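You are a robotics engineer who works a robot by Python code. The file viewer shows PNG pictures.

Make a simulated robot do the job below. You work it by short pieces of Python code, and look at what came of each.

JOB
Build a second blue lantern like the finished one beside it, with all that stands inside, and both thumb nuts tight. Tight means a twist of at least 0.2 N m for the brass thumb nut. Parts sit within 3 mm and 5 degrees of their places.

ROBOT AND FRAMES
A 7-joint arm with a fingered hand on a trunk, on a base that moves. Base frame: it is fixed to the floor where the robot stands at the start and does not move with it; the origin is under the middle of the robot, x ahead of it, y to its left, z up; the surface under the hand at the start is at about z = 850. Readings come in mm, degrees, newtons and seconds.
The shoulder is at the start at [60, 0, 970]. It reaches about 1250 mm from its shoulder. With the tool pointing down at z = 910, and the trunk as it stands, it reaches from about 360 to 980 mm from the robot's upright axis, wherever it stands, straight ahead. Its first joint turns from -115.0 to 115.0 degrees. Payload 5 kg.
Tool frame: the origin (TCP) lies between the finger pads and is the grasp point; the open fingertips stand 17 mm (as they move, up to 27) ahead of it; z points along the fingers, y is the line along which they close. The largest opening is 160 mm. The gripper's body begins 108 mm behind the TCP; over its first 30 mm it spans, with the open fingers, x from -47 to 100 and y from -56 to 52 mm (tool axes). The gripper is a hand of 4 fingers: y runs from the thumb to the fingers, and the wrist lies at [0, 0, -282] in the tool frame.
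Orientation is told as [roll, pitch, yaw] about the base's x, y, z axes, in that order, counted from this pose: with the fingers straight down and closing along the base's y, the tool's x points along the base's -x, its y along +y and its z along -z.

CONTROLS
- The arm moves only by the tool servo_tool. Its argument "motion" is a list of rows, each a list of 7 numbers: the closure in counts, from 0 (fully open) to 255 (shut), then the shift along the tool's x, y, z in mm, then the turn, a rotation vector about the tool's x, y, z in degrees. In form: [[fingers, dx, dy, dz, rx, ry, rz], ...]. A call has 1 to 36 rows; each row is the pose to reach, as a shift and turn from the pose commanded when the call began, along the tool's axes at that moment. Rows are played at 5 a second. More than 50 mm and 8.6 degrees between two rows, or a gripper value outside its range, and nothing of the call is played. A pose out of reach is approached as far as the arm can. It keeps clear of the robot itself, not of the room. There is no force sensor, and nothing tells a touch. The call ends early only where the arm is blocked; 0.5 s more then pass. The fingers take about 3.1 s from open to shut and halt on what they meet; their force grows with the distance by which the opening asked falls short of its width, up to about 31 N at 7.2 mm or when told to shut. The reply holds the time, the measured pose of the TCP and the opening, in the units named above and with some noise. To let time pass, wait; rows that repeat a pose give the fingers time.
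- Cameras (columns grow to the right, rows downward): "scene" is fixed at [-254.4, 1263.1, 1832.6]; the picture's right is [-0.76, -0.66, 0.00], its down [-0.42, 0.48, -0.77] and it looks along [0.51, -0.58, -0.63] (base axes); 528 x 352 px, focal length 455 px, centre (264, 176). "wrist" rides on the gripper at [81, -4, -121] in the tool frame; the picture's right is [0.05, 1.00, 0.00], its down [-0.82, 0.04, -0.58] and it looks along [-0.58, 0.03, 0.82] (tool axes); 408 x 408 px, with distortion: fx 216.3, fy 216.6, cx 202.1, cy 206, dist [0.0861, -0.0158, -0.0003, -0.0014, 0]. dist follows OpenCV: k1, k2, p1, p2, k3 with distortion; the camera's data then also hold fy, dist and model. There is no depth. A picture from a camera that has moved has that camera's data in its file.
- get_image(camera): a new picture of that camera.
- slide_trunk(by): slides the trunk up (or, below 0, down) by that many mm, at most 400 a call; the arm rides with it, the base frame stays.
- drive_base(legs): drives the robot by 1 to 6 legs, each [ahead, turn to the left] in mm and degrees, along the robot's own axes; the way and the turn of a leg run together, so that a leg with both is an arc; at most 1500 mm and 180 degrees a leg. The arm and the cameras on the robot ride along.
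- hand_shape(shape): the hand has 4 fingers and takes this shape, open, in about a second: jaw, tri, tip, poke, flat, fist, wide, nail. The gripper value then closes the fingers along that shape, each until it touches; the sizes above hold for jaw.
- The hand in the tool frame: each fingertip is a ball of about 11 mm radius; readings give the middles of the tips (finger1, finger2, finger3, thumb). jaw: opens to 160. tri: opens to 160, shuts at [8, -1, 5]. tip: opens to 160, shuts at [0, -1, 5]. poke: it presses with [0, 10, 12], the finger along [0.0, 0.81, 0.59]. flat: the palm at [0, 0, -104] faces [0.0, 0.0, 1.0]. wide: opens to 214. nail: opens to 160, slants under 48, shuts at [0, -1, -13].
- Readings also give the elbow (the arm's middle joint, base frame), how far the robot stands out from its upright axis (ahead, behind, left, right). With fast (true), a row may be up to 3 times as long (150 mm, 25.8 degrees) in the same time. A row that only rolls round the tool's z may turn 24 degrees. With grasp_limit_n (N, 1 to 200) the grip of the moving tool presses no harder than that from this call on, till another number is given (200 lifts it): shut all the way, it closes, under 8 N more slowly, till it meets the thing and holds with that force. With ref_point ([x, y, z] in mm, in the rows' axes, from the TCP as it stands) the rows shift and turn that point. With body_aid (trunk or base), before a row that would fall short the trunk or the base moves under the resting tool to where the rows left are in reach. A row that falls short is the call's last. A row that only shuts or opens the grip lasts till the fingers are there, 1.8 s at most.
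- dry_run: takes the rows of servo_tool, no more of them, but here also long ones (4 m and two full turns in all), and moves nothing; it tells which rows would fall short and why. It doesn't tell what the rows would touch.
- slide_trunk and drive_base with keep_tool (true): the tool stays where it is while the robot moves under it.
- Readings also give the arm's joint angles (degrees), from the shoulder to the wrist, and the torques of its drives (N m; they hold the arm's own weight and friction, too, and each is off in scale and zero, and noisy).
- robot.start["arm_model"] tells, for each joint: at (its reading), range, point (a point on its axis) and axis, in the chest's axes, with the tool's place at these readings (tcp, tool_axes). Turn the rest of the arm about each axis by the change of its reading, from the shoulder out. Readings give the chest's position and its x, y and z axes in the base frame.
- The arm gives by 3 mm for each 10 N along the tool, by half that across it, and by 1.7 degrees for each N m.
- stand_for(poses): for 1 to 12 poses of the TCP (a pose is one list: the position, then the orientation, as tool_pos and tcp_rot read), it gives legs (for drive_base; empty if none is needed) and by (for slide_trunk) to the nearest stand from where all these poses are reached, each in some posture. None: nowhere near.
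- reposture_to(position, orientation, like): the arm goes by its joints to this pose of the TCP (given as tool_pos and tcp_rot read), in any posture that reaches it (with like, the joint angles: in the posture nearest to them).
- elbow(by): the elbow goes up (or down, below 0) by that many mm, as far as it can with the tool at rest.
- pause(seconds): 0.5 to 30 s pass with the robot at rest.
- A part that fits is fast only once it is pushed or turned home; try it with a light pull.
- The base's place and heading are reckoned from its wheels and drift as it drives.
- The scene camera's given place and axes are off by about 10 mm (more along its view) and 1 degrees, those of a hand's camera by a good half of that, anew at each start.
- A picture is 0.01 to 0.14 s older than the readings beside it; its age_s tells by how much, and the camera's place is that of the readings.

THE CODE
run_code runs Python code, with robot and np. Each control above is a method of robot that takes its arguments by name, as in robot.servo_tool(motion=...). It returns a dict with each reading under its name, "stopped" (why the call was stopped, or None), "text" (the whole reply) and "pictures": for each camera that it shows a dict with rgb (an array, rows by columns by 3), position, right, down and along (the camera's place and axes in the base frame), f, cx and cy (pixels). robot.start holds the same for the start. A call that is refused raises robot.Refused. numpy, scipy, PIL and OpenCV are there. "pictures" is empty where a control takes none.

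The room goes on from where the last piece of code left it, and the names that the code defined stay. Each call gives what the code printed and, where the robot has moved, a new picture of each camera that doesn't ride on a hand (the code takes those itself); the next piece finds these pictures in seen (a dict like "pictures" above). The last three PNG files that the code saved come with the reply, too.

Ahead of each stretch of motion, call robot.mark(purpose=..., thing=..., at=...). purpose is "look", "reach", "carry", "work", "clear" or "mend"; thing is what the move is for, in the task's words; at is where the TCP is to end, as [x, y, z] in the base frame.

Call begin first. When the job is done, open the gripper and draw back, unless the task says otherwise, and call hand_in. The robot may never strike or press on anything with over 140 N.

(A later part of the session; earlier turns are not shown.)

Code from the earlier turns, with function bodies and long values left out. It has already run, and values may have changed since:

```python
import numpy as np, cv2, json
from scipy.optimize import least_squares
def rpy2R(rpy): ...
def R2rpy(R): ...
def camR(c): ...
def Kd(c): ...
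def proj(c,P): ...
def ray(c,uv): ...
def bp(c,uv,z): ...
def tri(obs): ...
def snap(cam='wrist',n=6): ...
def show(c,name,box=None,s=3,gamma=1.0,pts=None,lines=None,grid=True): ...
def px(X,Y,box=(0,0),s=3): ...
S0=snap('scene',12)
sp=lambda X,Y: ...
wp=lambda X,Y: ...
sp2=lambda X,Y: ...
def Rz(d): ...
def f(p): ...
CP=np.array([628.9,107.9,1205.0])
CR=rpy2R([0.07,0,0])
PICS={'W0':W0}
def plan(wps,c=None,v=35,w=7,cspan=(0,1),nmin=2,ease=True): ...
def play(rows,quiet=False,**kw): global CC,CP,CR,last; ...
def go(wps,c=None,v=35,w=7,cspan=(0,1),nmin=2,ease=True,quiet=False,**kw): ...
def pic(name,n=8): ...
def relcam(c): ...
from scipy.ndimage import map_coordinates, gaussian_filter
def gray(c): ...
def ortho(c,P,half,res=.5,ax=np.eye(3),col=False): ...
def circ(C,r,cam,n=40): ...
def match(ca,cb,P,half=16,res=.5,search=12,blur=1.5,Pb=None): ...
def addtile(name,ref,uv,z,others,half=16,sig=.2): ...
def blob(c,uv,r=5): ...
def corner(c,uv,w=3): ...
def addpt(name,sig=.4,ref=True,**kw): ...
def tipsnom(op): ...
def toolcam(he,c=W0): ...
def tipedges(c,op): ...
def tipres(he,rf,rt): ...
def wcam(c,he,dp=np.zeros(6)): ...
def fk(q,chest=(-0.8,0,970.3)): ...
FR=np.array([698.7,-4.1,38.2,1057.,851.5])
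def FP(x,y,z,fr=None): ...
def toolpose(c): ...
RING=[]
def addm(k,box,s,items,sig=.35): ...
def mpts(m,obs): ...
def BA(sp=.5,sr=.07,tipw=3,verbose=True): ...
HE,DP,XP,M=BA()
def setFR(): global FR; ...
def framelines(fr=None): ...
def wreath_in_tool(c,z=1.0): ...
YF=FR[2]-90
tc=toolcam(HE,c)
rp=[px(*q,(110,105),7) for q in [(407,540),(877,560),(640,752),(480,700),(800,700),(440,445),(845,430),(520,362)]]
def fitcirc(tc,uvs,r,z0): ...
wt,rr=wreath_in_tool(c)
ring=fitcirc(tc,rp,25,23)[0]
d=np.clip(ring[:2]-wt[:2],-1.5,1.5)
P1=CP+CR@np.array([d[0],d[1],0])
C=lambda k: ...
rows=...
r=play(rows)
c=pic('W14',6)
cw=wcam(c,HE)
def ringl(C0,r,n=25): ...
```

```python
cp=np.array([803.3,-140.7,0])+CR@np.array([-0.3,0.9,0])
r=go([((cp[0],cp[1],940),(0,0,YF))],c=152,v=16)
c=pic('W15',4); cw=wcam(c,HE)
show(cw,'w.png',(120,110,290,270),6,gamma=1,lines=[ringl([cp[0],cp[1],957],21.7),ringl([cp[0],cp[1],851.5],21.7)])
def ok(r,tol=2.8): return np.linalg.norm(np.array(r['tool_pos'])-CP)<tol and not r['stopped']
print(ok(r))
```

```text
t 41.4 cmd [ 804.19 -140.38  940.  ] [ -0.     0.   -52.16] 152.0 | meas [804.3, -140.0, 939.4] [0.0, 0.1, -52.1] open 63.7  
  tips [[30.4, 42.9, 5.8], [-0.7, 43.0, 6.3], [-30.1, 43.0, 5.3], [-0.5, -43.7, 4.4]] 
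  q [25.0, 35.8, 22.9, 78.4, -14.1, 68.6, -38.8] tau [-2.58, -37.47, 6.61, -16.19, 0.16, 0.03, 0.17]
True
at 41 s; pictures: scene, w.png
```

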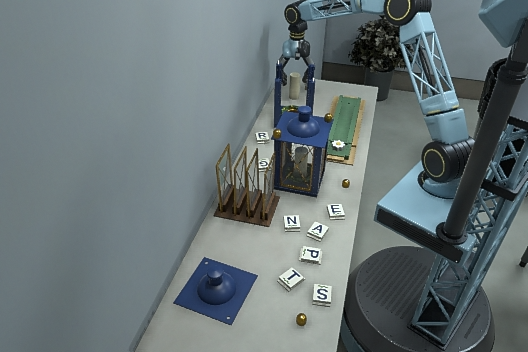

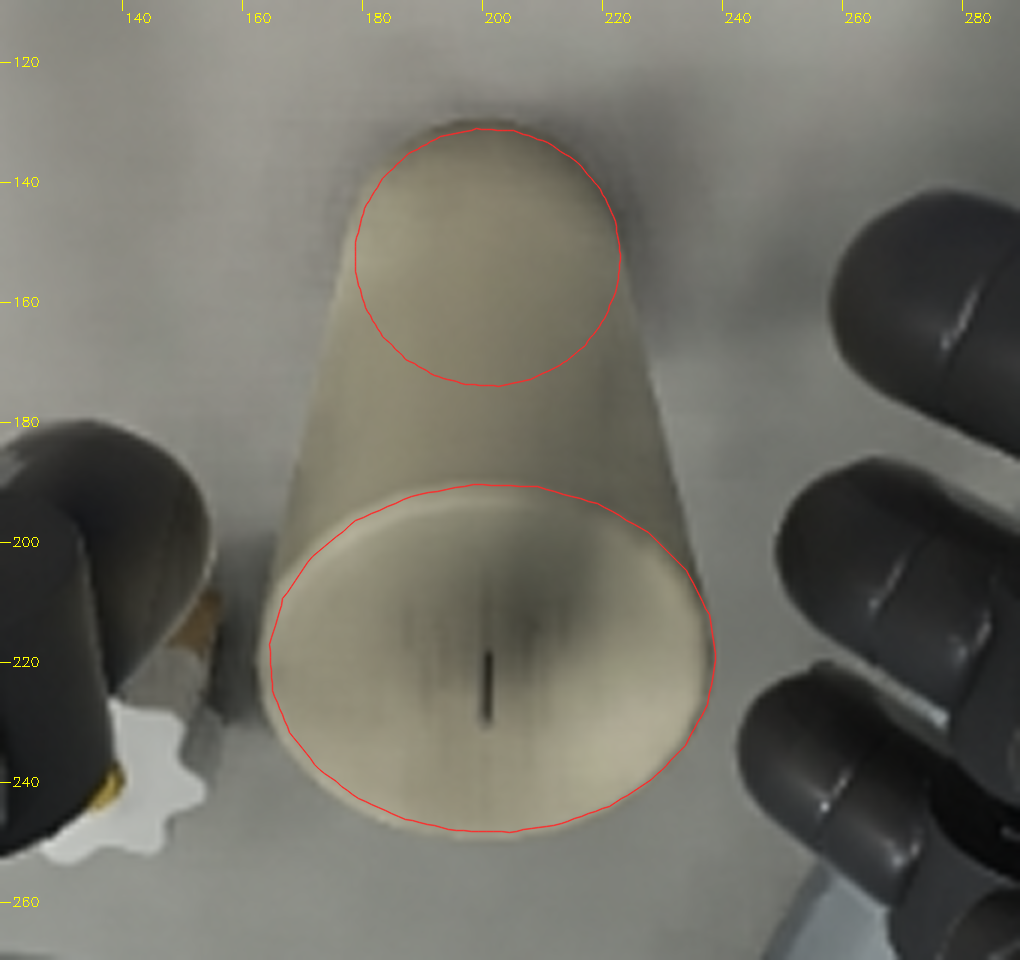

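```python
r=play([[199,0,0,0,0,0,0]],grasp_limit_n=16)
c=pic('W16',4); show(c,'w.png',(120,110,290,270),6)
if ok(r) and 36<r['opening']<48:
    robot.mark(purpose='carry',thing='candle',at=[699.5,-0.3,955])
    r=go([((cp[0],cp[1],975),(0,0,YF)),((cp[0]-6,cp[1]+8,1075),(0,0,YF)),((765,-87,1108),(0,0,YF)),((707,-10,1100),(0,0,YF)),((699.7,-0.3,1060),(0,0,YF)),((699.7,-0.3,985),(0,0,YF))],v=26)
    c=pic('W17',8); show(c,'w2.png',(120,90,290,270),6,.8)
```

```text
t 43.0 cmd [ 804.19 -140.38  940.  ] [ -0.     0.   -52.16] 199 | meas [804.4, -140.0, 939.6] [0.1, 0.0, -52.2] open 37.5  
  tips [[29.7, 22.6, 3.7], [0.9, 34.1, 6.8], [-30.6, 24.0, 3.6], [-0.8, -27.7, 2.2]] 
  q [25.1, 35.8, 22.9, 78.4, -14.0, 68.6, -38.8] tau [-2.22, -37.58, 6.24, -15.73, 0.13, 0.11, 0.23]
t 47.3 cmd [699.7  -0.3 985. ] [ -0.     0.   -52.16] 199.0 | meas [698.7, 0.8, 982.8] [0.0, 0.0, -52.1] open 35.8  
  tips [[29.4, 27.0, 6.6], [-0.5, 30.7, 7.0], [-30.3, 27.3, 6.4], [-0.2, -31.3, 4.6]] 
  q [20.5, 21.0, 26.3, 96.5, -10.0, 64.9, -29.3] tau [-2.44, -29.55, 5.17, -17.5, 0.18, -0.01, 0.2]
at 47 s; pictures: scene, w.png, w2.png
```

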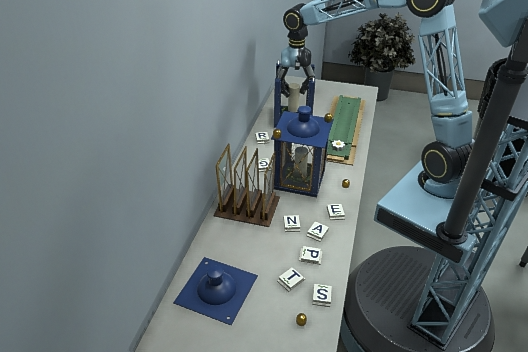

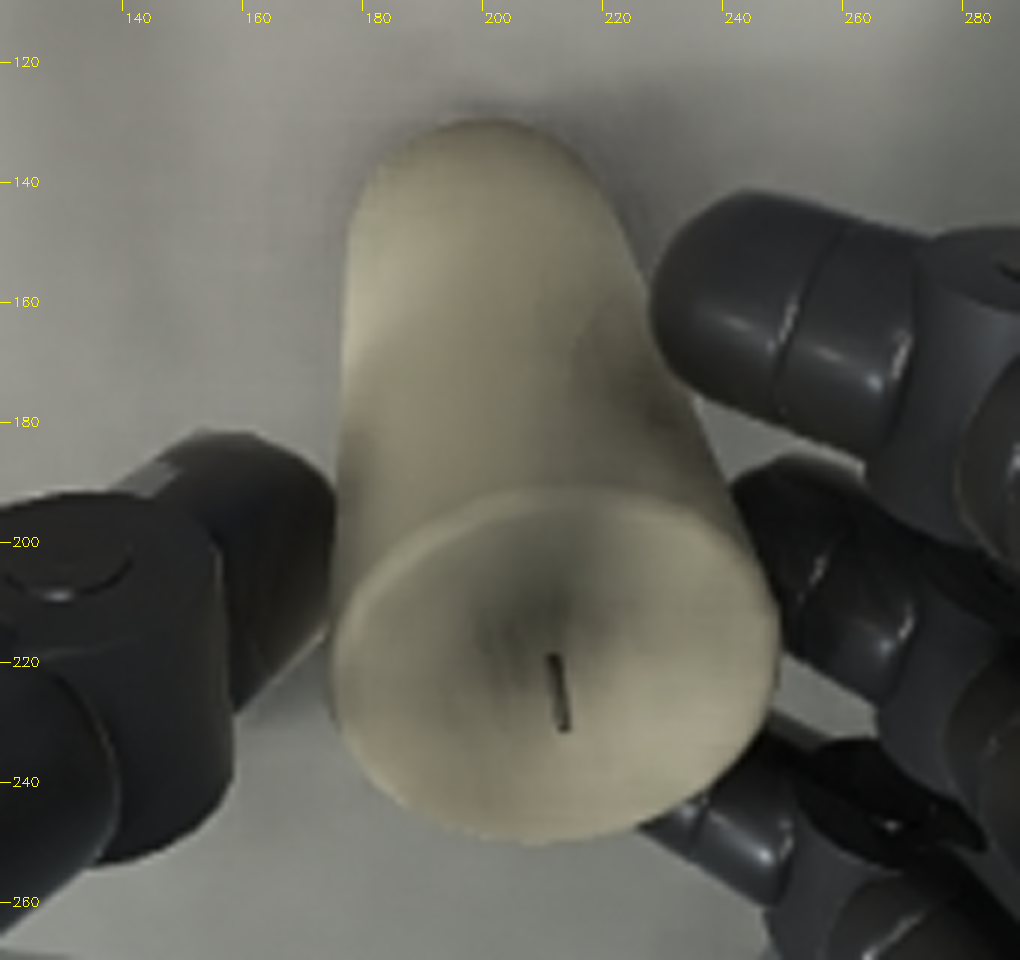

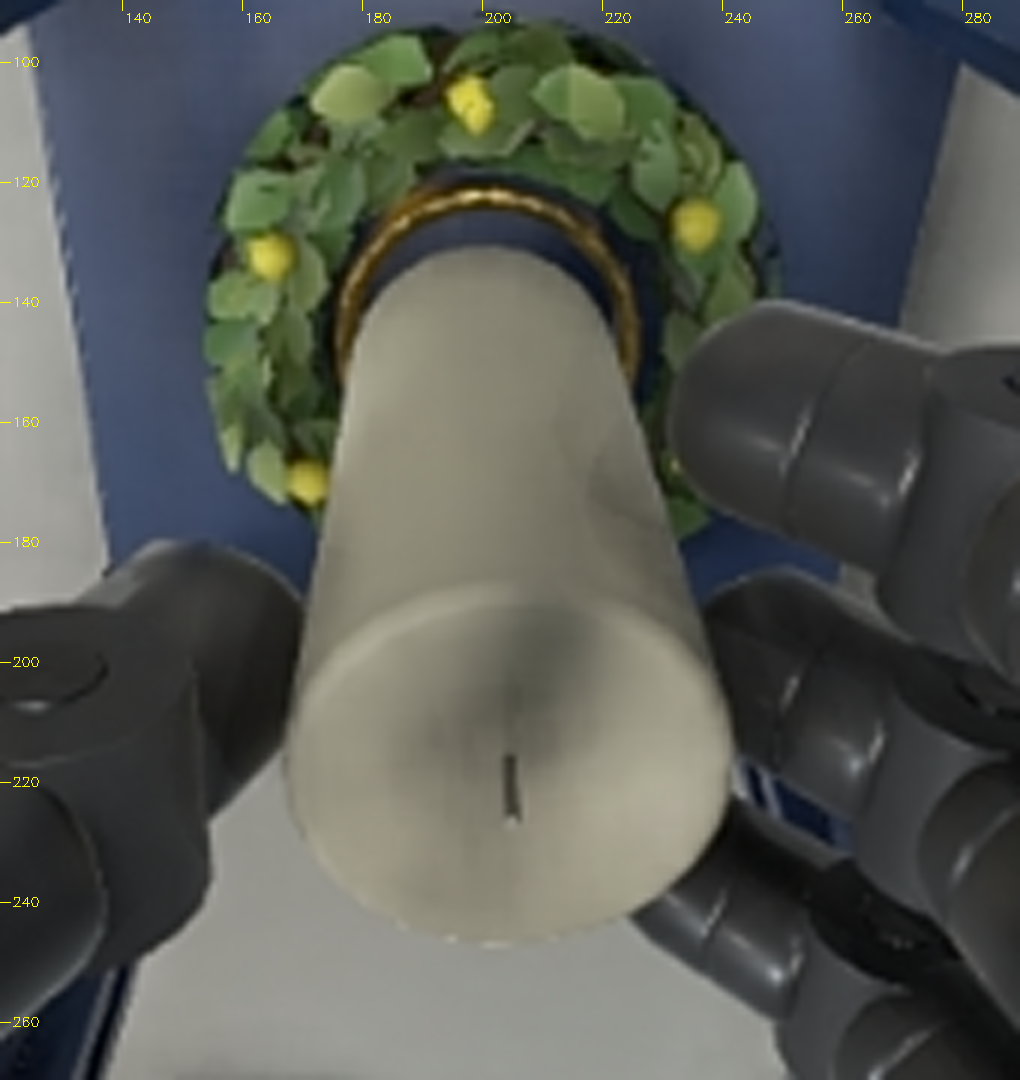

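```python
def edgefit(c,curve,closed=False,w=3.,sign=0,ch=None,thr=4,sg=.5):
    """subpixel edges along the normals of a pixel polyline"""
    g=gaussian_filter(gray(c) if ch is None else ch,sg); curve=np.array(curve)
    t=np.gradient(curve,axis=0); t/=np.linalg.norm(t,axis=1)[:,None]; n=np.c_[t[:,1],-t[:,0]]
    s=np.arange(-w,w+.01,.05); out=[]
    for p,m in zip(curve,n):
        v=map_coordinates(g,[p[1]+s*m[1],p[0]+s*m[0]],order=3,mode='nearest'); d=np.gradient(v)/.05
        d=np.abs(d) if sign==0 else d*sign; j=d.argmax()
        out.append(p+s[j]*m if (d[j]>thr and 0<j<len(s)-1) else [np.nan,np.nan])
    return np.array(out)
def arc(C0,r,a0,a1,n=25): t=np.radians(np.linspace(a0,a1,n)); return np.array(C0)+r*np.c_[np.cos(t),np.sin(t),0*t]
for k,zz in (('W15',88.3),('W17',88.3)):
    c=PICS[k]; tc=toolcam(HE,c)
    E=edgefit(c,proj(tc,arc([0,0,zz],22,-70,70)),w=2.5,thr=2); E=E[~np.isnan(E[:,0])]
    Q=bp(tc,E,zz)[:,:2]; s=least_squares(lambda p:np.linalg.norm(Q-p[:2],axis=1)-p[2],[0,0,22],loss='soft_l1',f_scale=.3); print(k,len(E),s.x,np.std(s.fun))
    s=least_squares(lambda p:np.linalg.norm(Q-p[:2],axis=1)-21.9,[0,0],loss='soft_l1',f_scale=.3); print(s.x)
foot=s.x
rp=[px(*q,(120,90),6) for q in [(490,195),(345,325),(630,330),(400,222),(580,228),(362,270),(615,275)]]
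P,R=toolpose(c); print(P)
Q=bp(tc,rp,P[2]-877)[:,:2]; s=least_squares(lambda p:np.linalg.norm(Q-p[:2],axis=1)-25,[0,0]); print(s.x,s.fun, 'model',R.T@(np.r_[FR[:2],877]-P))
Bq=bp(tc,[blob(c,px(*q,(120,90),6),6) for q in [(270,257),(695,225),(470,100)]],P[2]-884.5); print(Bq,(Bq[0]+Bq[1]-Bq[2]))
```

```text
W15 25 [ 1.71 -1.23 21.16] 0.5364112326644396
[ 0.84 -1.16]
W17 25 [-0.14 -0.85 21.71] 0.11679164861587522
[-0.37 -0.84]
[699.04  -0.04 983.46]
[-0.64 -0.2 ] [-0.02 -0.13 -0.08  0.23  0.08 -0.22 -0.19] model [ -0.35  -0.1  106.46]
[[ 15.08 -36.08  98.96]
 [ 23.14  32.24  98.96]
 [ 39.1   -4.37  98.96]] [-0.88  0.54 98.96]
at 47 s; pictures: none, as the robot has not moved
```

```python
r=go([((699.7,0.1,961.5),(0,0,YF))],v=6)
c=pic('W18',6); show(c,'w.png',(120,90,290,270),6,.8)
if r['tool_pos'][2]-CP[2]<1.5 and r['joint torques'][1]<-26.5:
    r=go([((699.7,0.1,953.5),(0,0,YF))],v=4,ease=False)
    c=pic('W19',6); show(c,'w2.png',(120,90,290,270),6,.8)
```

```text
t 48.8 cmd [699.7   0.1 961.5] [ -0.     0.   -52.16] 199.0 | meas [700.1, 1.6, 960.8] [0.0, 0.1, -52.2] open 35.8  
  tips [[29.4, 27.0, 6.6], [-0.5, 30.7, 7.0], [-30.3, 27.3, 6.4], [0.6, -32.3, 3.2]] 
  q [20.2, 22.0, 25.9, 98.1, -10.6, 62.4, -28.8] tau [-2.56, -29.67, 4.82, -16.52, -0.02, 0.12, 0.13]
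t 49.7 cmd [699.7   0.1 953.5] [ -0.     0.   -52.16] 199.0 | meas [700.2, 1.1, 956.1] [0.0, 0.0, -52.2] open 36.6  
  tips [[30.2, 26.1, 6.3], [0.1, 31.1, 5.3], [-30.3, 27.3, 6.4], [0.6, -32.3, 3.2]] 
  q [20.1, 22.4, 25.8, 98.3, -10.8, 61.8, -28.7] tau [-3.0, -26.63, 5.85, -14.39, 0.46, 0.08, 0.18]
at 50 s; pictures: scene, w.png, w2.png
```

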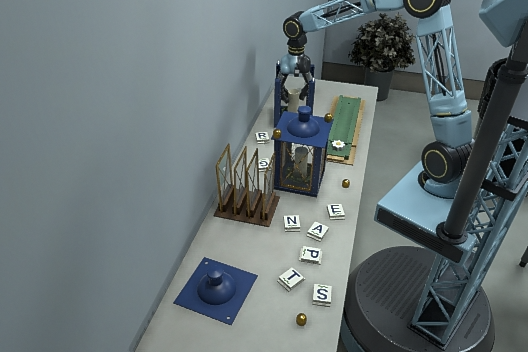

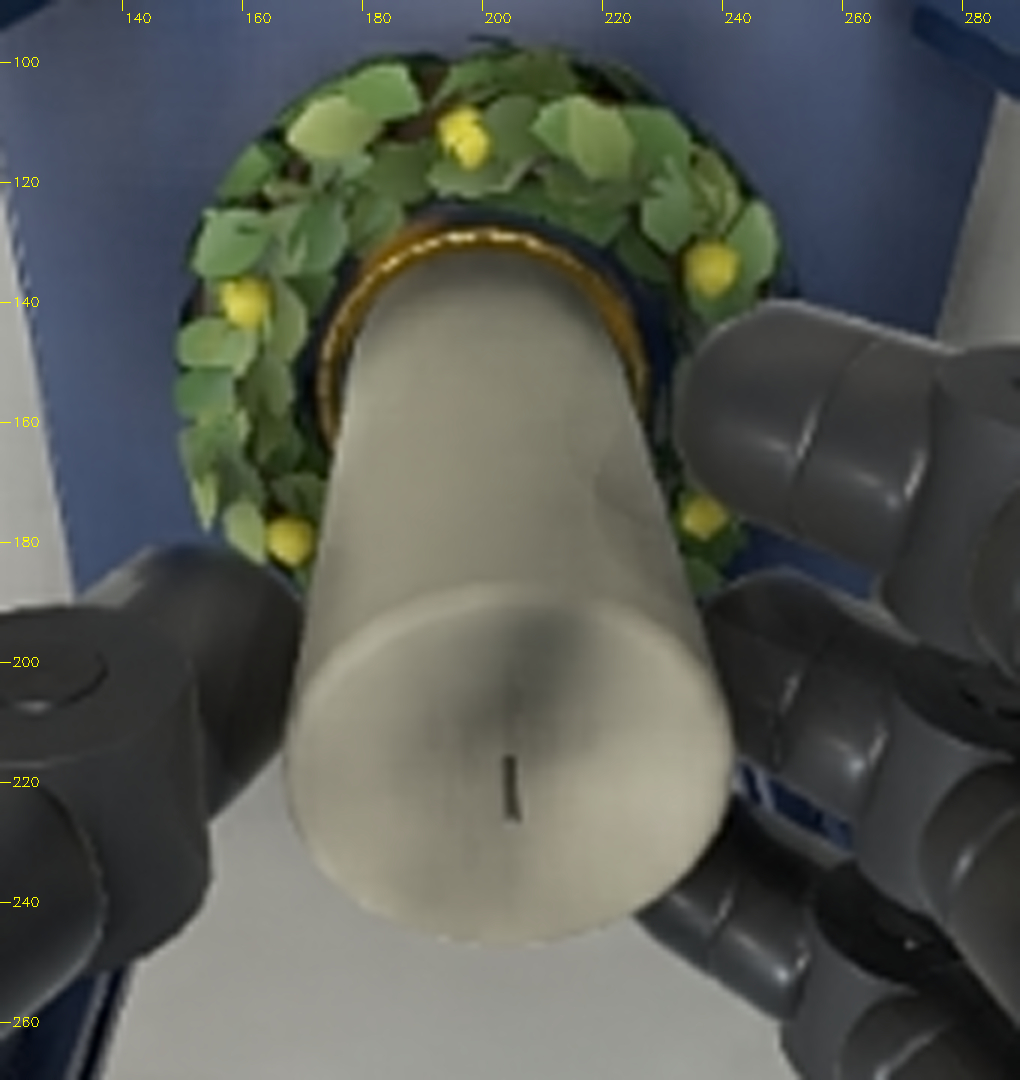

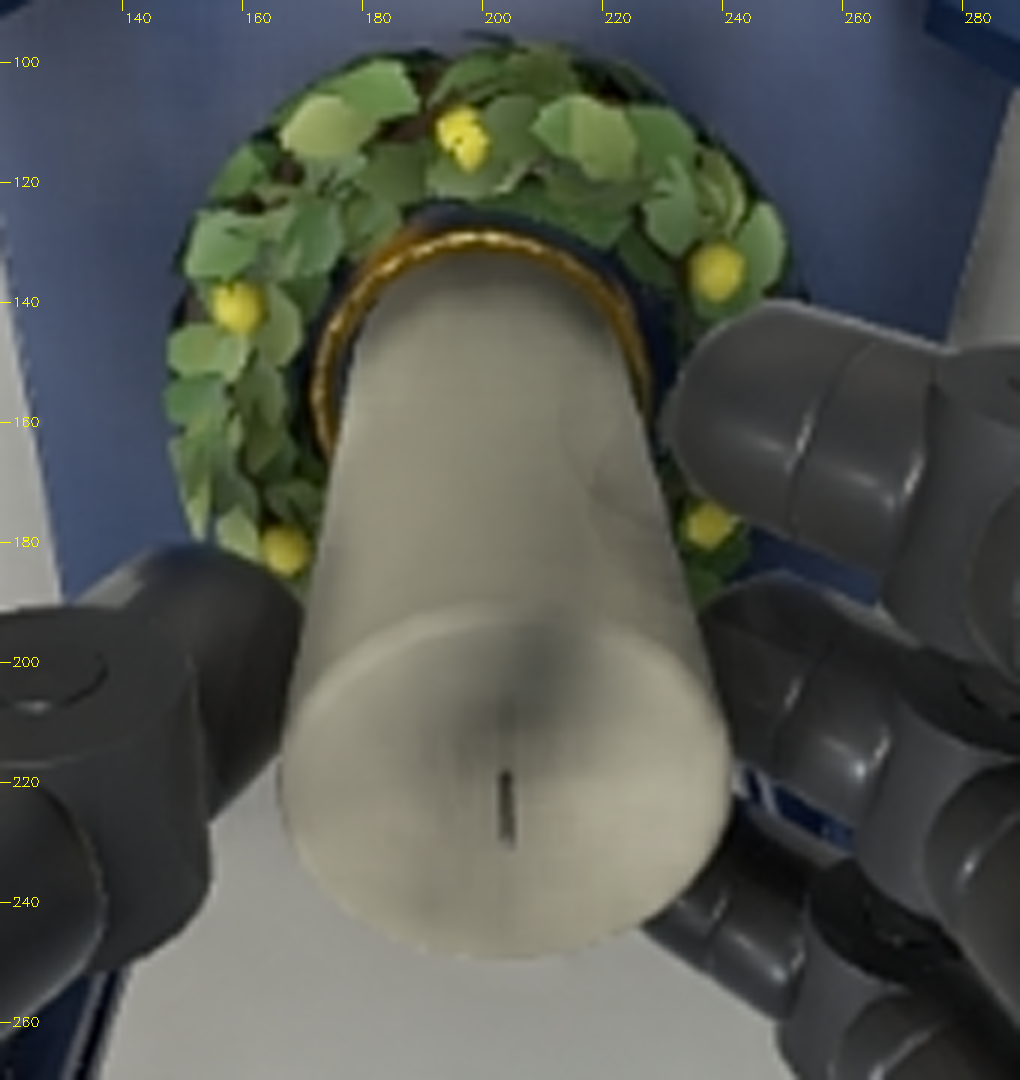

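```python
robot.mark(purpose='clear',thing='candle',at=[699.7,0.1,1105])
r=play([[150,0,0,-1.5,0,0,0]],quiet=True); print(r['opening'])
c=pic('W20',4); show(c,'w.png',(120,90,290,270),6,.8)
tc=toolcam(HE)
def bpx(tc,uv,x):
    v=ray(tc,uv)[0]; return tc['position']+v*(x-tc['position'][0])/v[0]
for lab,uv,x in [('thumb -76',px(155,607),12),('thumb -50',px(293,611),12),('thumb -38',px(345,608),12),('thumb -31',px(30,675,(120,90),6),12),('thumb mid -38',px(80,757),13),('f1 48',px(1010,476),42),('f1 43',px(982,472),42),('f1 74',px(1135,486),42)]:
    print(lab,bpx(tc,uv,x))
w2=lambda X,Y:px(X,Y,(170,85),8)
pn={}
pn['1n']=tri([(C('W2'),w2(150,465)),(C('W3'),px(452,1209)),(C('W8'),px(466,767))])
pn['1f']=tri([(C('W2'),w2(78,1112)),(C('W8'),px(483,945))])
pn['2n']=tri([(C('W2'),w2(540,515)),(C('W3'),px(729,1209)),(C('W8'),px(625,768))])
pn['2f']=tri([(C('W2'),w2(390,1138)),(C('W8'),px(607,947))])
pn['3n']=tri([(C('W2'),w2(792,548)),(C('W8'),px(727,772))])
pn['3f']=tri([(C('W2'),w2(588,1163)),(C('W8'),px(688,949))])
pn['4f']=tri([(C('W2'),w2(888,1196)),(C('W8'),px(810,953))])
pn['4n']=(bp(C('W2'),w2(1172,595),pn['3n'][0][2]),0)
for i,(a,b,d) in enumerate([((208,165),(546,636),(480,746)),((409,200),(648,638),(608,748)),((604,230),(750,640),(735,752)),((800,260),(851,643),(860,756))]):
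    pn['%db'%(i+1)]=tri([(C('W2'),w2(*a)),(C('W3'),px(*b)),(C('W5'),px(*d))])
for k,v in pn.items(): print(k,v[0],'n,t',v[0]@Rz(26)[:,:2],v[1])
```

```text
39.7
thumb -76 [ 12.   -78.63 -18.9 ]
thumb -50 [ 12.   -56.19 -18.8 ]
thumb -38 [ 12.   -47.83 -17.37]
thumb -31 [ 12.   -42.81 -16.83]
thumb mid -38 [ 13.   -68.46 -53.94]
f1 48 [ 42.    60.18 -19.28]
f1 43 [ 42.    56.61 -17.89]
f1 74 [ 42.    76.81 -22.23]
1n [ 389.9   527.02 1047.36] n,t [581.47 302.77] [array([0.5, 0.4]), array([-0.2,  0.2]), array([-0.5, -0.4])]
1f [ 440.84  423.61 1044.73] n,t [581.92 187.49] [array([0.4, 0.2]), array([-0.5, -0.2])]
2n [ 437.62  551.76 1047.36] n,t [635.21 304.07] [array([1.1, 0.1]), array([-0.4, -0.8]), array([-1. ,  0.2])]
2f [ 488.33  450.24 1046.22] n,t [636.28 190.61] [array([0.4, 0.2]), array([-0.4, -0.2])]
3n [ 469.82  566.97 1046.17] n,t [670.82 303.63] [array([0.9, 0.3]), array([-0.9, -0.4])]
3f [ 521.41  464.69 1045.15] n,t [672.35 189.09] [array([0.4, 0.2]), array([-0.4, -0.2])]
4f [ 570.48  488.74 1044.82] n,t [727.  189.2] [array([0.2, 0.1]), array([-0.2, -0.1])]
4n [ 517.17  590.66 1046.17] n,t [723.75 304.17] 0
1b [393.54 530.3  861.19] n,t [586.19 304.12] [array([0.2, 0.3]), array([-0.2, -0.9]), array([-0.2,  0.8])]
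2b [433.93 549.67 860.5 ] n,t [630.97 303.82] [array([0.1, 0.2]), array([-0.3, -0.7]), array([0.1, 0.7])]
3b [473.94 569.67 860.92] n,t [675.7  304.25] [array([0.4, 0.1]), array([-0.5, -0.4]), array([-0. ,  0.4])]
4b [514.18 589.08 860.73] n,t [720.38 304.06] [array([0.1, 0.1]), array([-0.5, -0.4]), array([0.5, 0.4])]
at 51 s; pictures: scene, w.png
```

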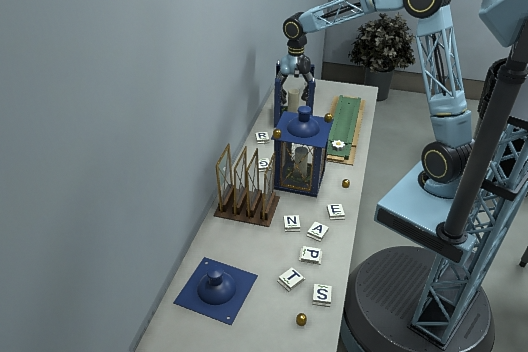

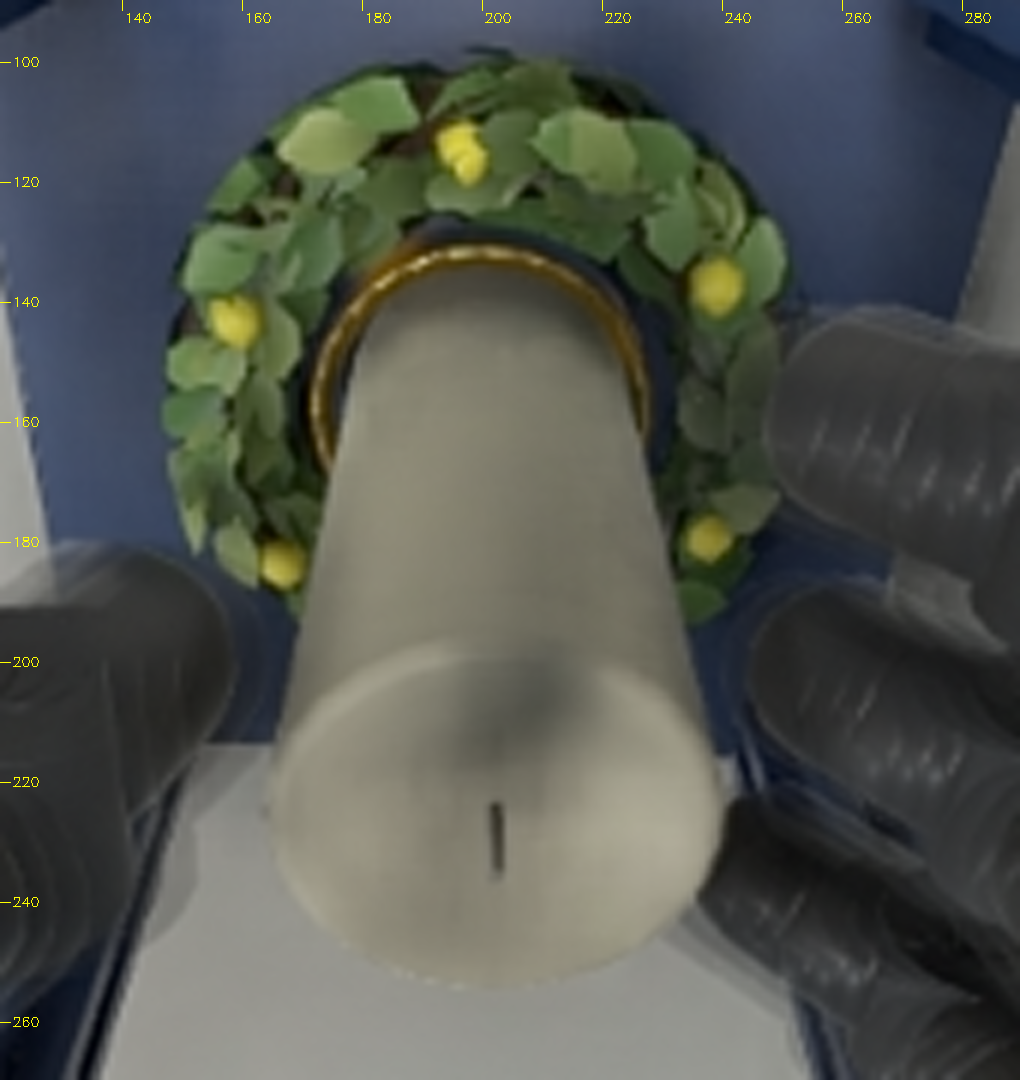

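```python
NT=Rz(26)
for k,qs in [('W14',[(540,742),(500,890)]),('W9',[(538,768),(502,895)])]:
    print(k,bp(C(k),[px(*q) for q in qs],0)@NT)
# the room's upright corner
obs=[('W14',[(487,975),(450,1220)]),('W9',[(493,960),(455,1220)]),('W10',[(483,1020),(462,1220)]),('W2',[(545,1050),(540,1220)])]
for k,qs in obs:
    c=C(k); v=ray(c,[px(*q) for q in qs])@NT; p=c['position']@NT; print(k,p,v[:,0]/v[:,1])
v=ray(S0,[(322,61),(326,5)])@NT; print(S0['position']@NT,v[:,0]/v[:,1])
show(PICS['W14'],'w.png',(150,200,290,340),7,.8); show(PICS['W3'],'w2.png',(300,0,408,160),7,.8); show(S0,'s.png',(110,220,230,352),7,.8)
```

```text
W14 [[  779.5  -1546.16     0.  ]
 [  784.48 -2159.26     0.  ]]
W9 [[  782.21 -1619.89     0.  ]
 [  785.13 -2233.8      0.  ]]
W14 [ 638.83 -401.51 1115.08] [-0.08 -0.08]
W9 [ 605.31 -233.81 1248.84] [-0.09 -0.09]
W10 [ 607.51 -229.57 1083.65] [-0.09 -0.09]
W2 [ 581.33  383.31 1276.03] [-0.07 -0.08]
[ 325.05 1246.79 1832.6 ] [-0.13 -0.13]
at 51 s; pictures: w.png, w2.png, s.png
```

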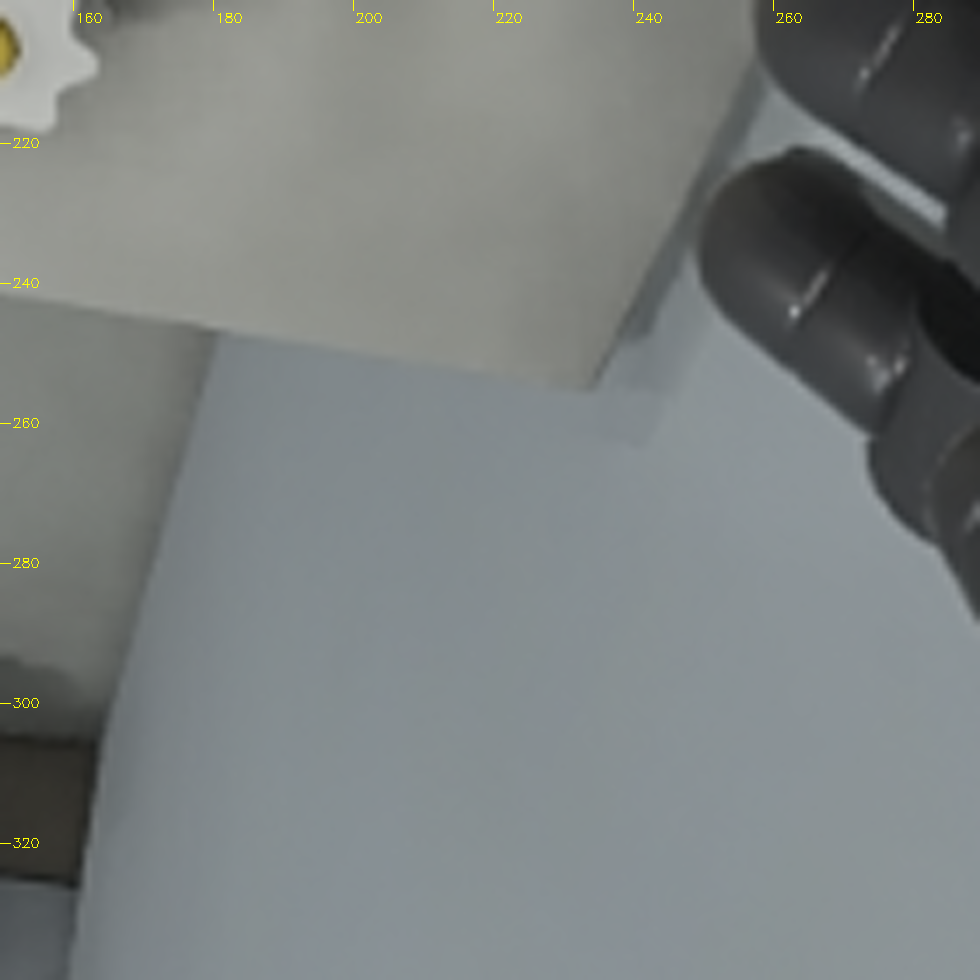

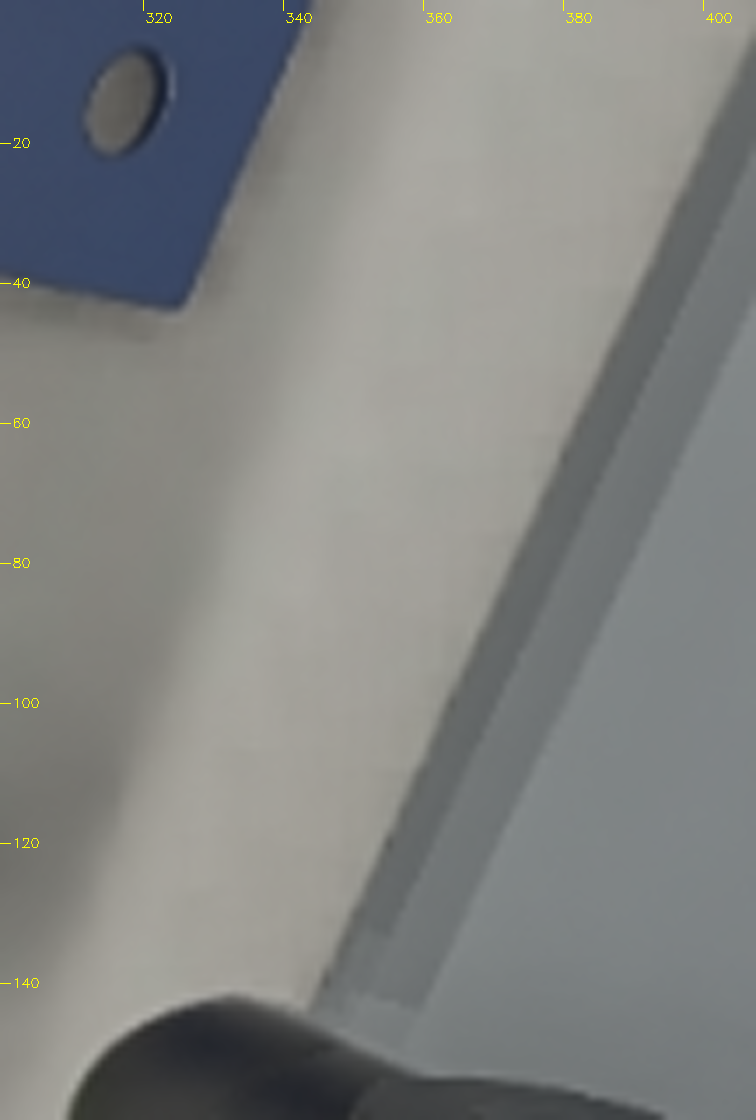

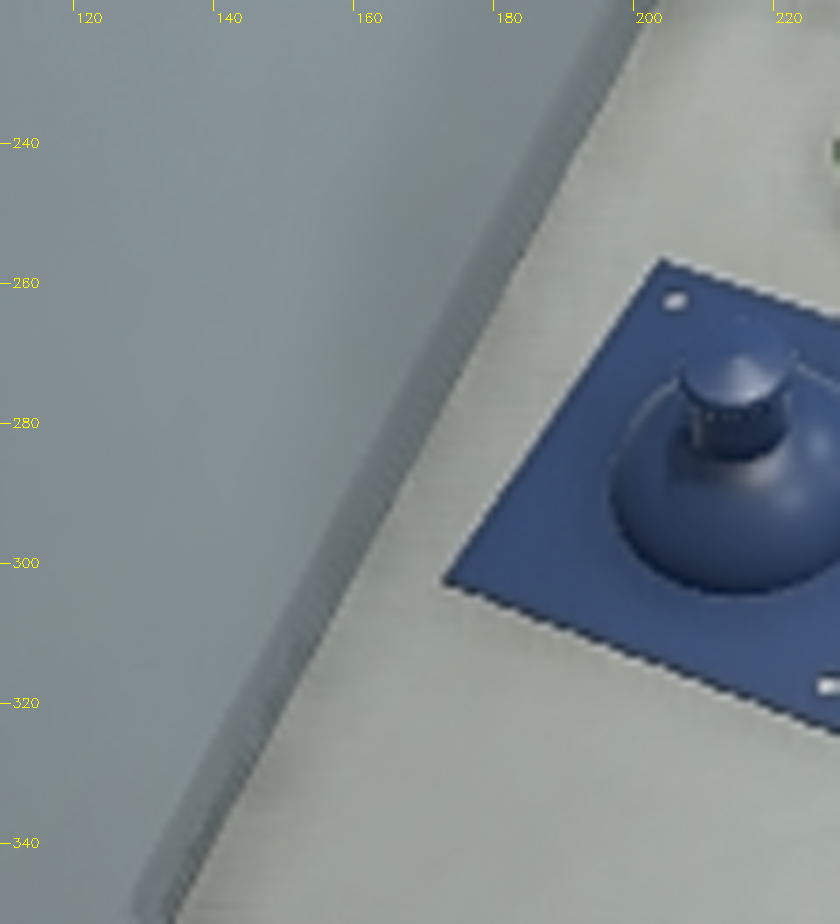

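```python
def nt(n,t,z): return NT@np.array([n,t,z])
robot.mark(purpose='clear',thing='candle',at=[699.7,0.1,1110])
r=go([((699.7,0.1,1085),(0,0,YF)),((690,15,1122),(0,0,YF))],v=28,quiet=True)
c=pic('W21',6); show(wcam(c,HE),'w2.png',gamma=.7,lines=framelines())
robot.mark(purpose='reach',thing='pane',at=nt(581.7,246,1038.5).tolist())
r=go([(nt(618,-100,1150),(1,0,-56)),(nt(592,150,1150),(3,0,-62)),(nt(581.7,246,1092),(4,0,-64))],c=214,v=42)
c=pic('W22',8); cw=wcam(c,HE)
PANE={1:(581.7,586.2),2:(635.7,631),3:(671.5,675.7),4:(725.4,720.4)}
def panel(i): a,b=PANE[i]; return [nt(b,304,860),nt(a,304,1046),nt(a,188,1046),nt(b,188,860),nt(b,304,860)]
show(cw,'w.png',gamma=.8,lines=[panel(i) for i in PANE])
```

```text
t 57.0 cmd [ 414.99  476.1  1092.  ] [  4.  -0. -64.] 214.0 | meas [415.4, 479.9, 1092.1] [4.0, -0.2, -64.1] open 26.2  
  tips [[30.3, 23.6, 6.2], [0.0, 23.5, 5.8], [-29.9, 21.9, 5.2], [1.2, -21.7, 3.6]] 
  q [-16.0, 12.6, 45.4, 96.2, -11.9, 72.0, 38.0] tau [-2.59, -19.62, 4.4, -17.96, -0.05, 0.04, 0.21]
at 57 s; pictures: scene, w2.png, w.png
```

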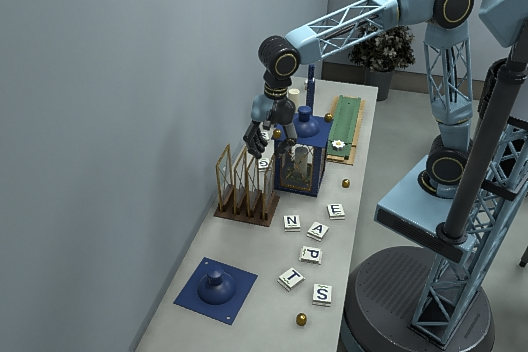

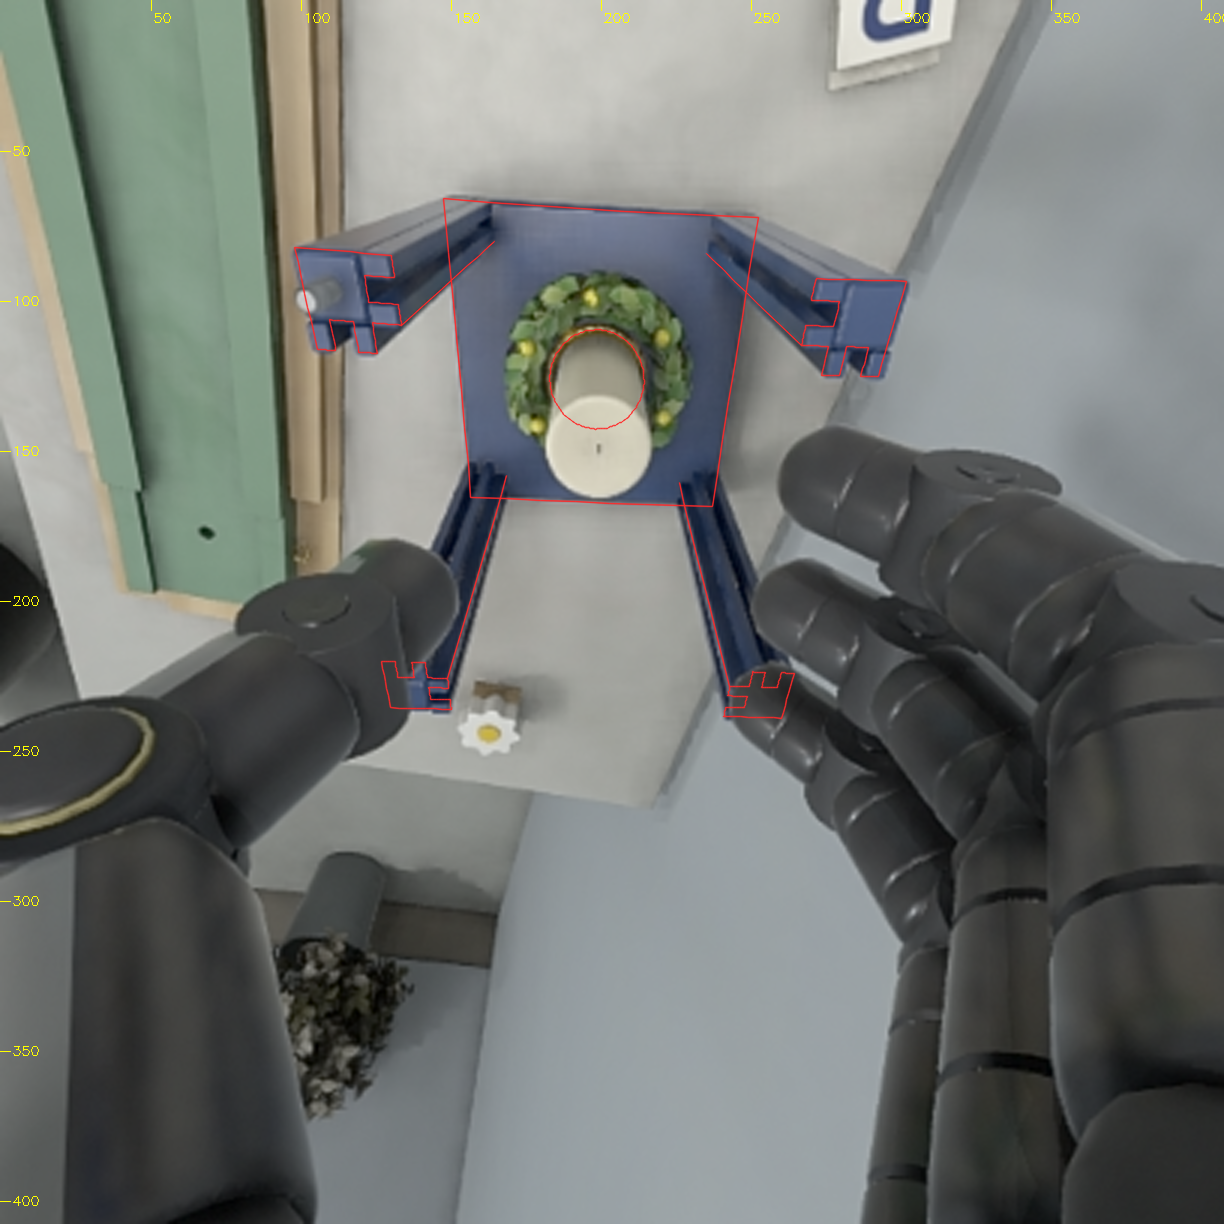

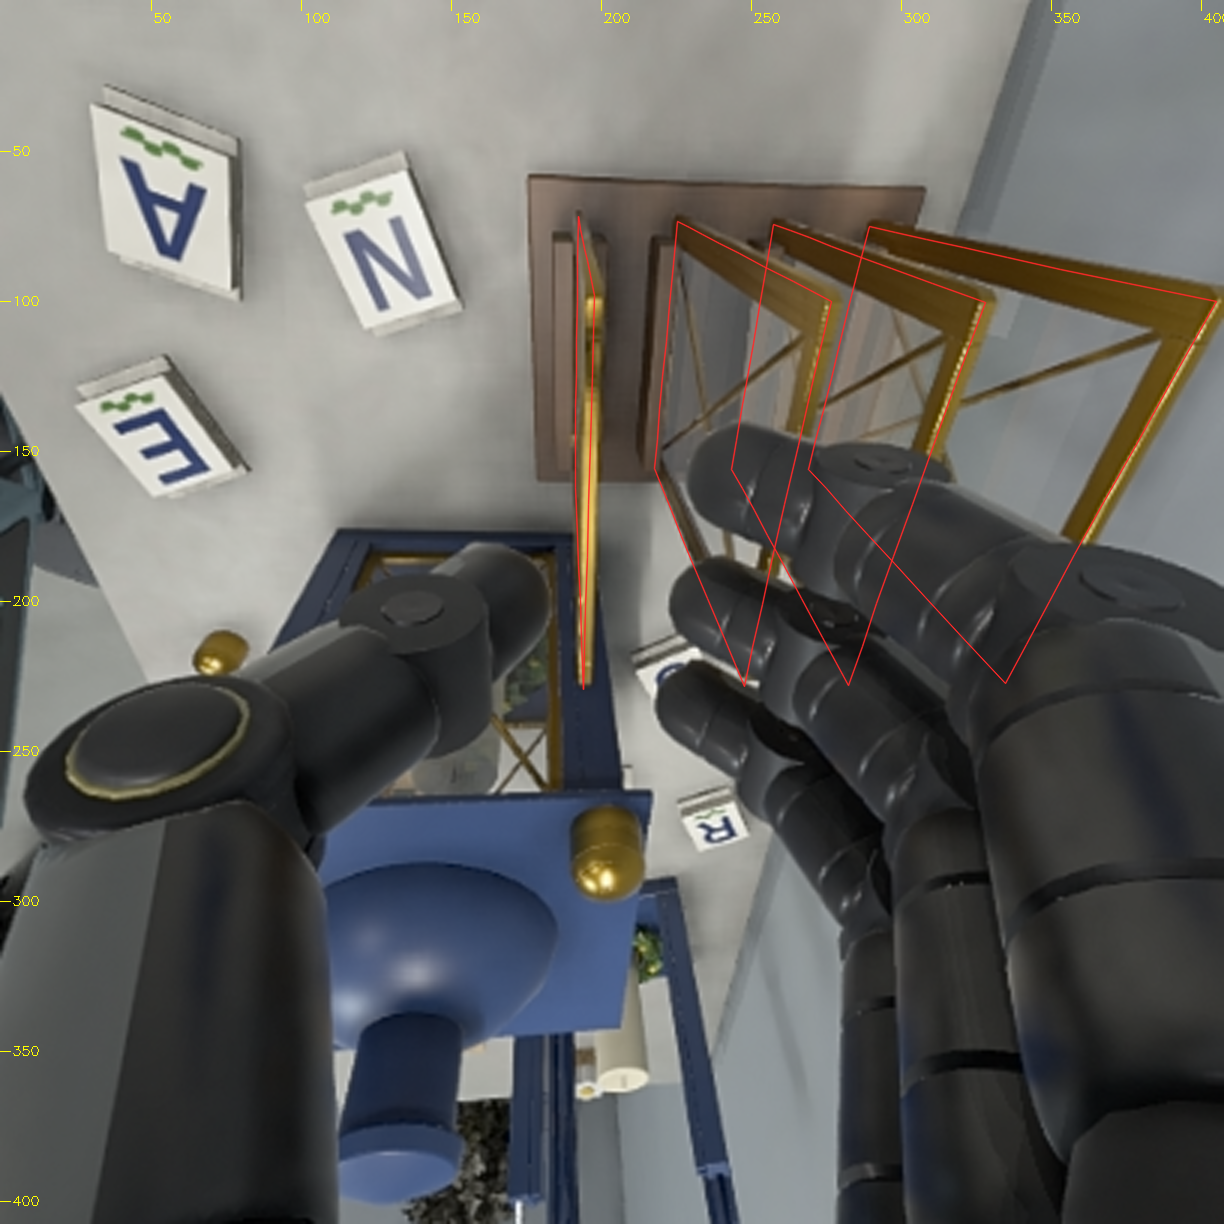

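```python
r=go([(nt(582,246.8,1038.5),(4,0,-64))],v=14)
c=pic('W23',8); cw=wcam(c,HE); print(cw['TP']@NT)
show(cw,'w.png',(120,50,290,290),5,gamma=.8,lines=[panel(i) for i in PANE])
```

```text
t 58.5 cmd [ 414.91  476.95 1038.5 ] [  4.  -0. -64.] 214.0 | meas [417.1, 479.9, 1037.1] [3.9, -0.1, -64.1] open 25.1  
  tips [[30.3, 23.6, 6.2], [0.0, 23.5, 5.8], [-30.1, 22.7, 5.6], [-0.3, -25.6, 4.1]] 
  q [-16.9, 14.4, 44.4, 101.2, -13.5, 65.8, 39.5] tau [-2.09, -21.09, 5.03, -16.25, -0.04, -0.02, 0.06]
[ 584.27  248.62 1037.02]
at 59 s; pictures: scene, w.png
```

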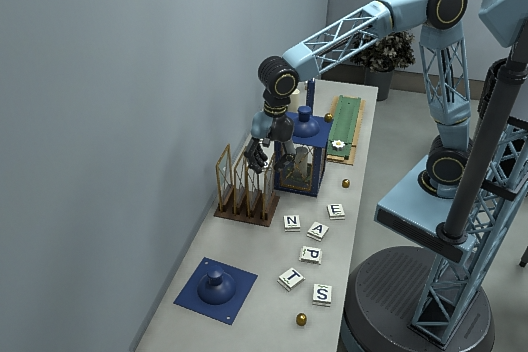

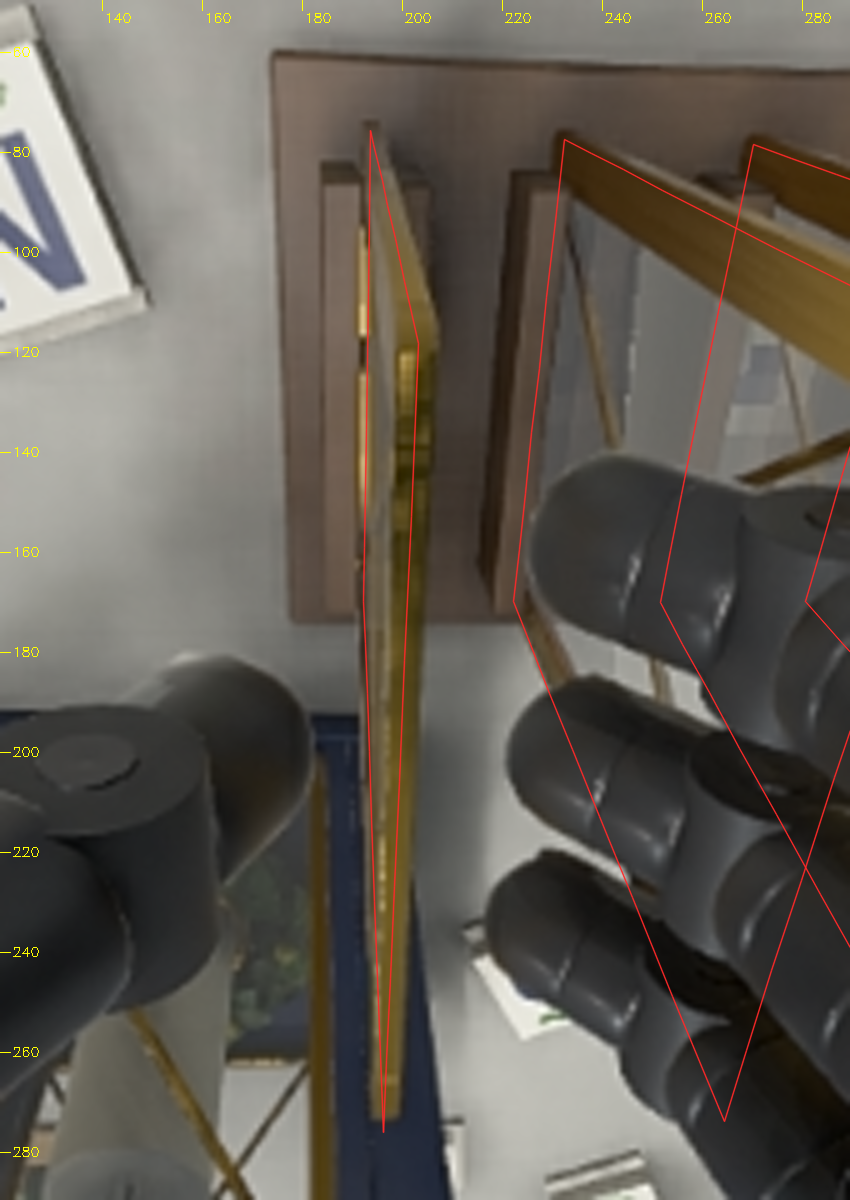

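```python
r=play([[235,-1,-1.5,0,0,0,0],[255,-1.5,-2,0,0,0,0]],grasp_limit_n=24,quiet=True)
r=play([[255,0,0,0,0,0,0]])
c=pic('W24',6); cw=wcam(c,HE); print(cw['TP']@NT)
show(cw,'w.png',(120,50,290,290),5,gamma=.8,lines=[panel(i) for i in PANE])
```

```text
t 60.6 cmd [ 413.77  474.73 1038.36] [  4.  -0. -64.] 255 | meas [415.9, 475.5, 1037.2] [4.0, 0.1, -64.2] open 0.1  
  tips [[30.2, 8.5, 6.2], [0.0, 10.1, 7.0], [-29.7, 11.0, 6.7], [0.1, -11.0, 4.1]] 
  q [-16.5, 13.9, 44.4, 101.8, -13.1, 65.5, 39.2] tau [-2.84, -21.04, 4.81, -16.52, -0.07, 0.17, 0.21]
[ 581.51  245.79 1037.1 ]
at 61 s; pictures: scene, w.png
```

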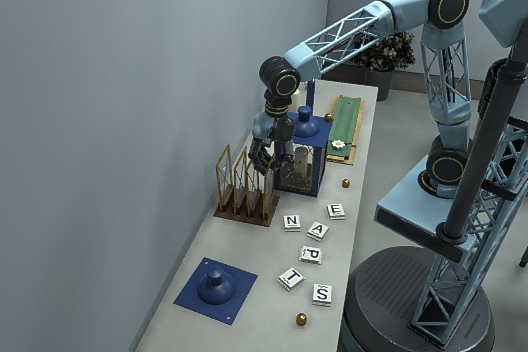

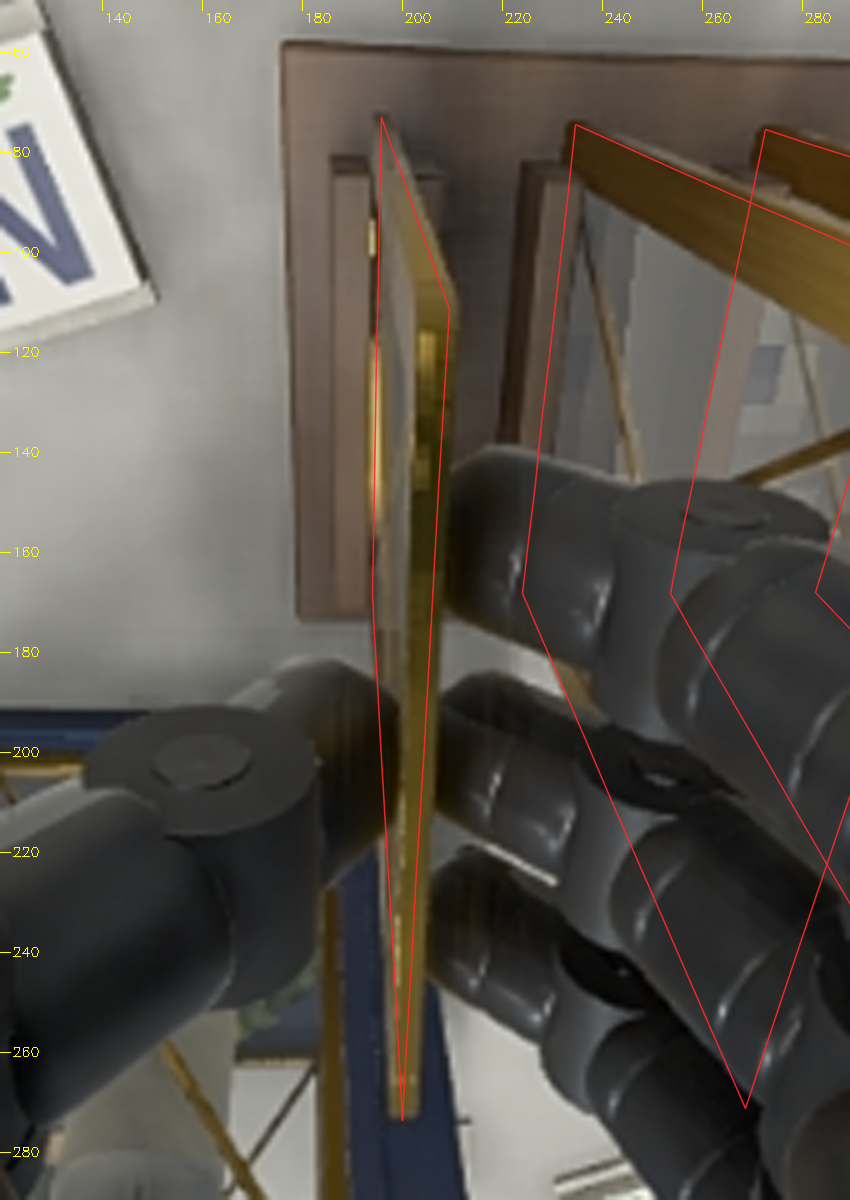

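```python
robot.mark(purpose='carry',thing='pane',at=FP(-66.5,0,1045).tolist())
p=CP@NT
r=go([(nt(p[0]-1.2,p[1],p[2]+55),(4,0,-64))],v=12)
c=pic('W25',8)
show(c,'w.png',(160,55,240,290),6,gamma=.8)
```

```text
t 62.5 cmd [ 412.69  474.21 1093.36] [  4.  -0. -64.] 255.0 | meas [414.0, 475.6, 1093.2] [4.0, -0.1, -64.1] open 0.1  
  tips [[30.2, 8.5, 6.2], [0.0, 10.1, 7.0], [-29.7, 11.0, 6.7], [0.1, -11.0, 4.1]] 
  q [-16.2, 11.8, 44.6, 96.7, -11.1, 72.0, 37.2] tau [-2.67, -20.38, 4.38, -18.87, -0.2, 0.06, 0.23]
at 63 s; pictures: scene, w.png
```

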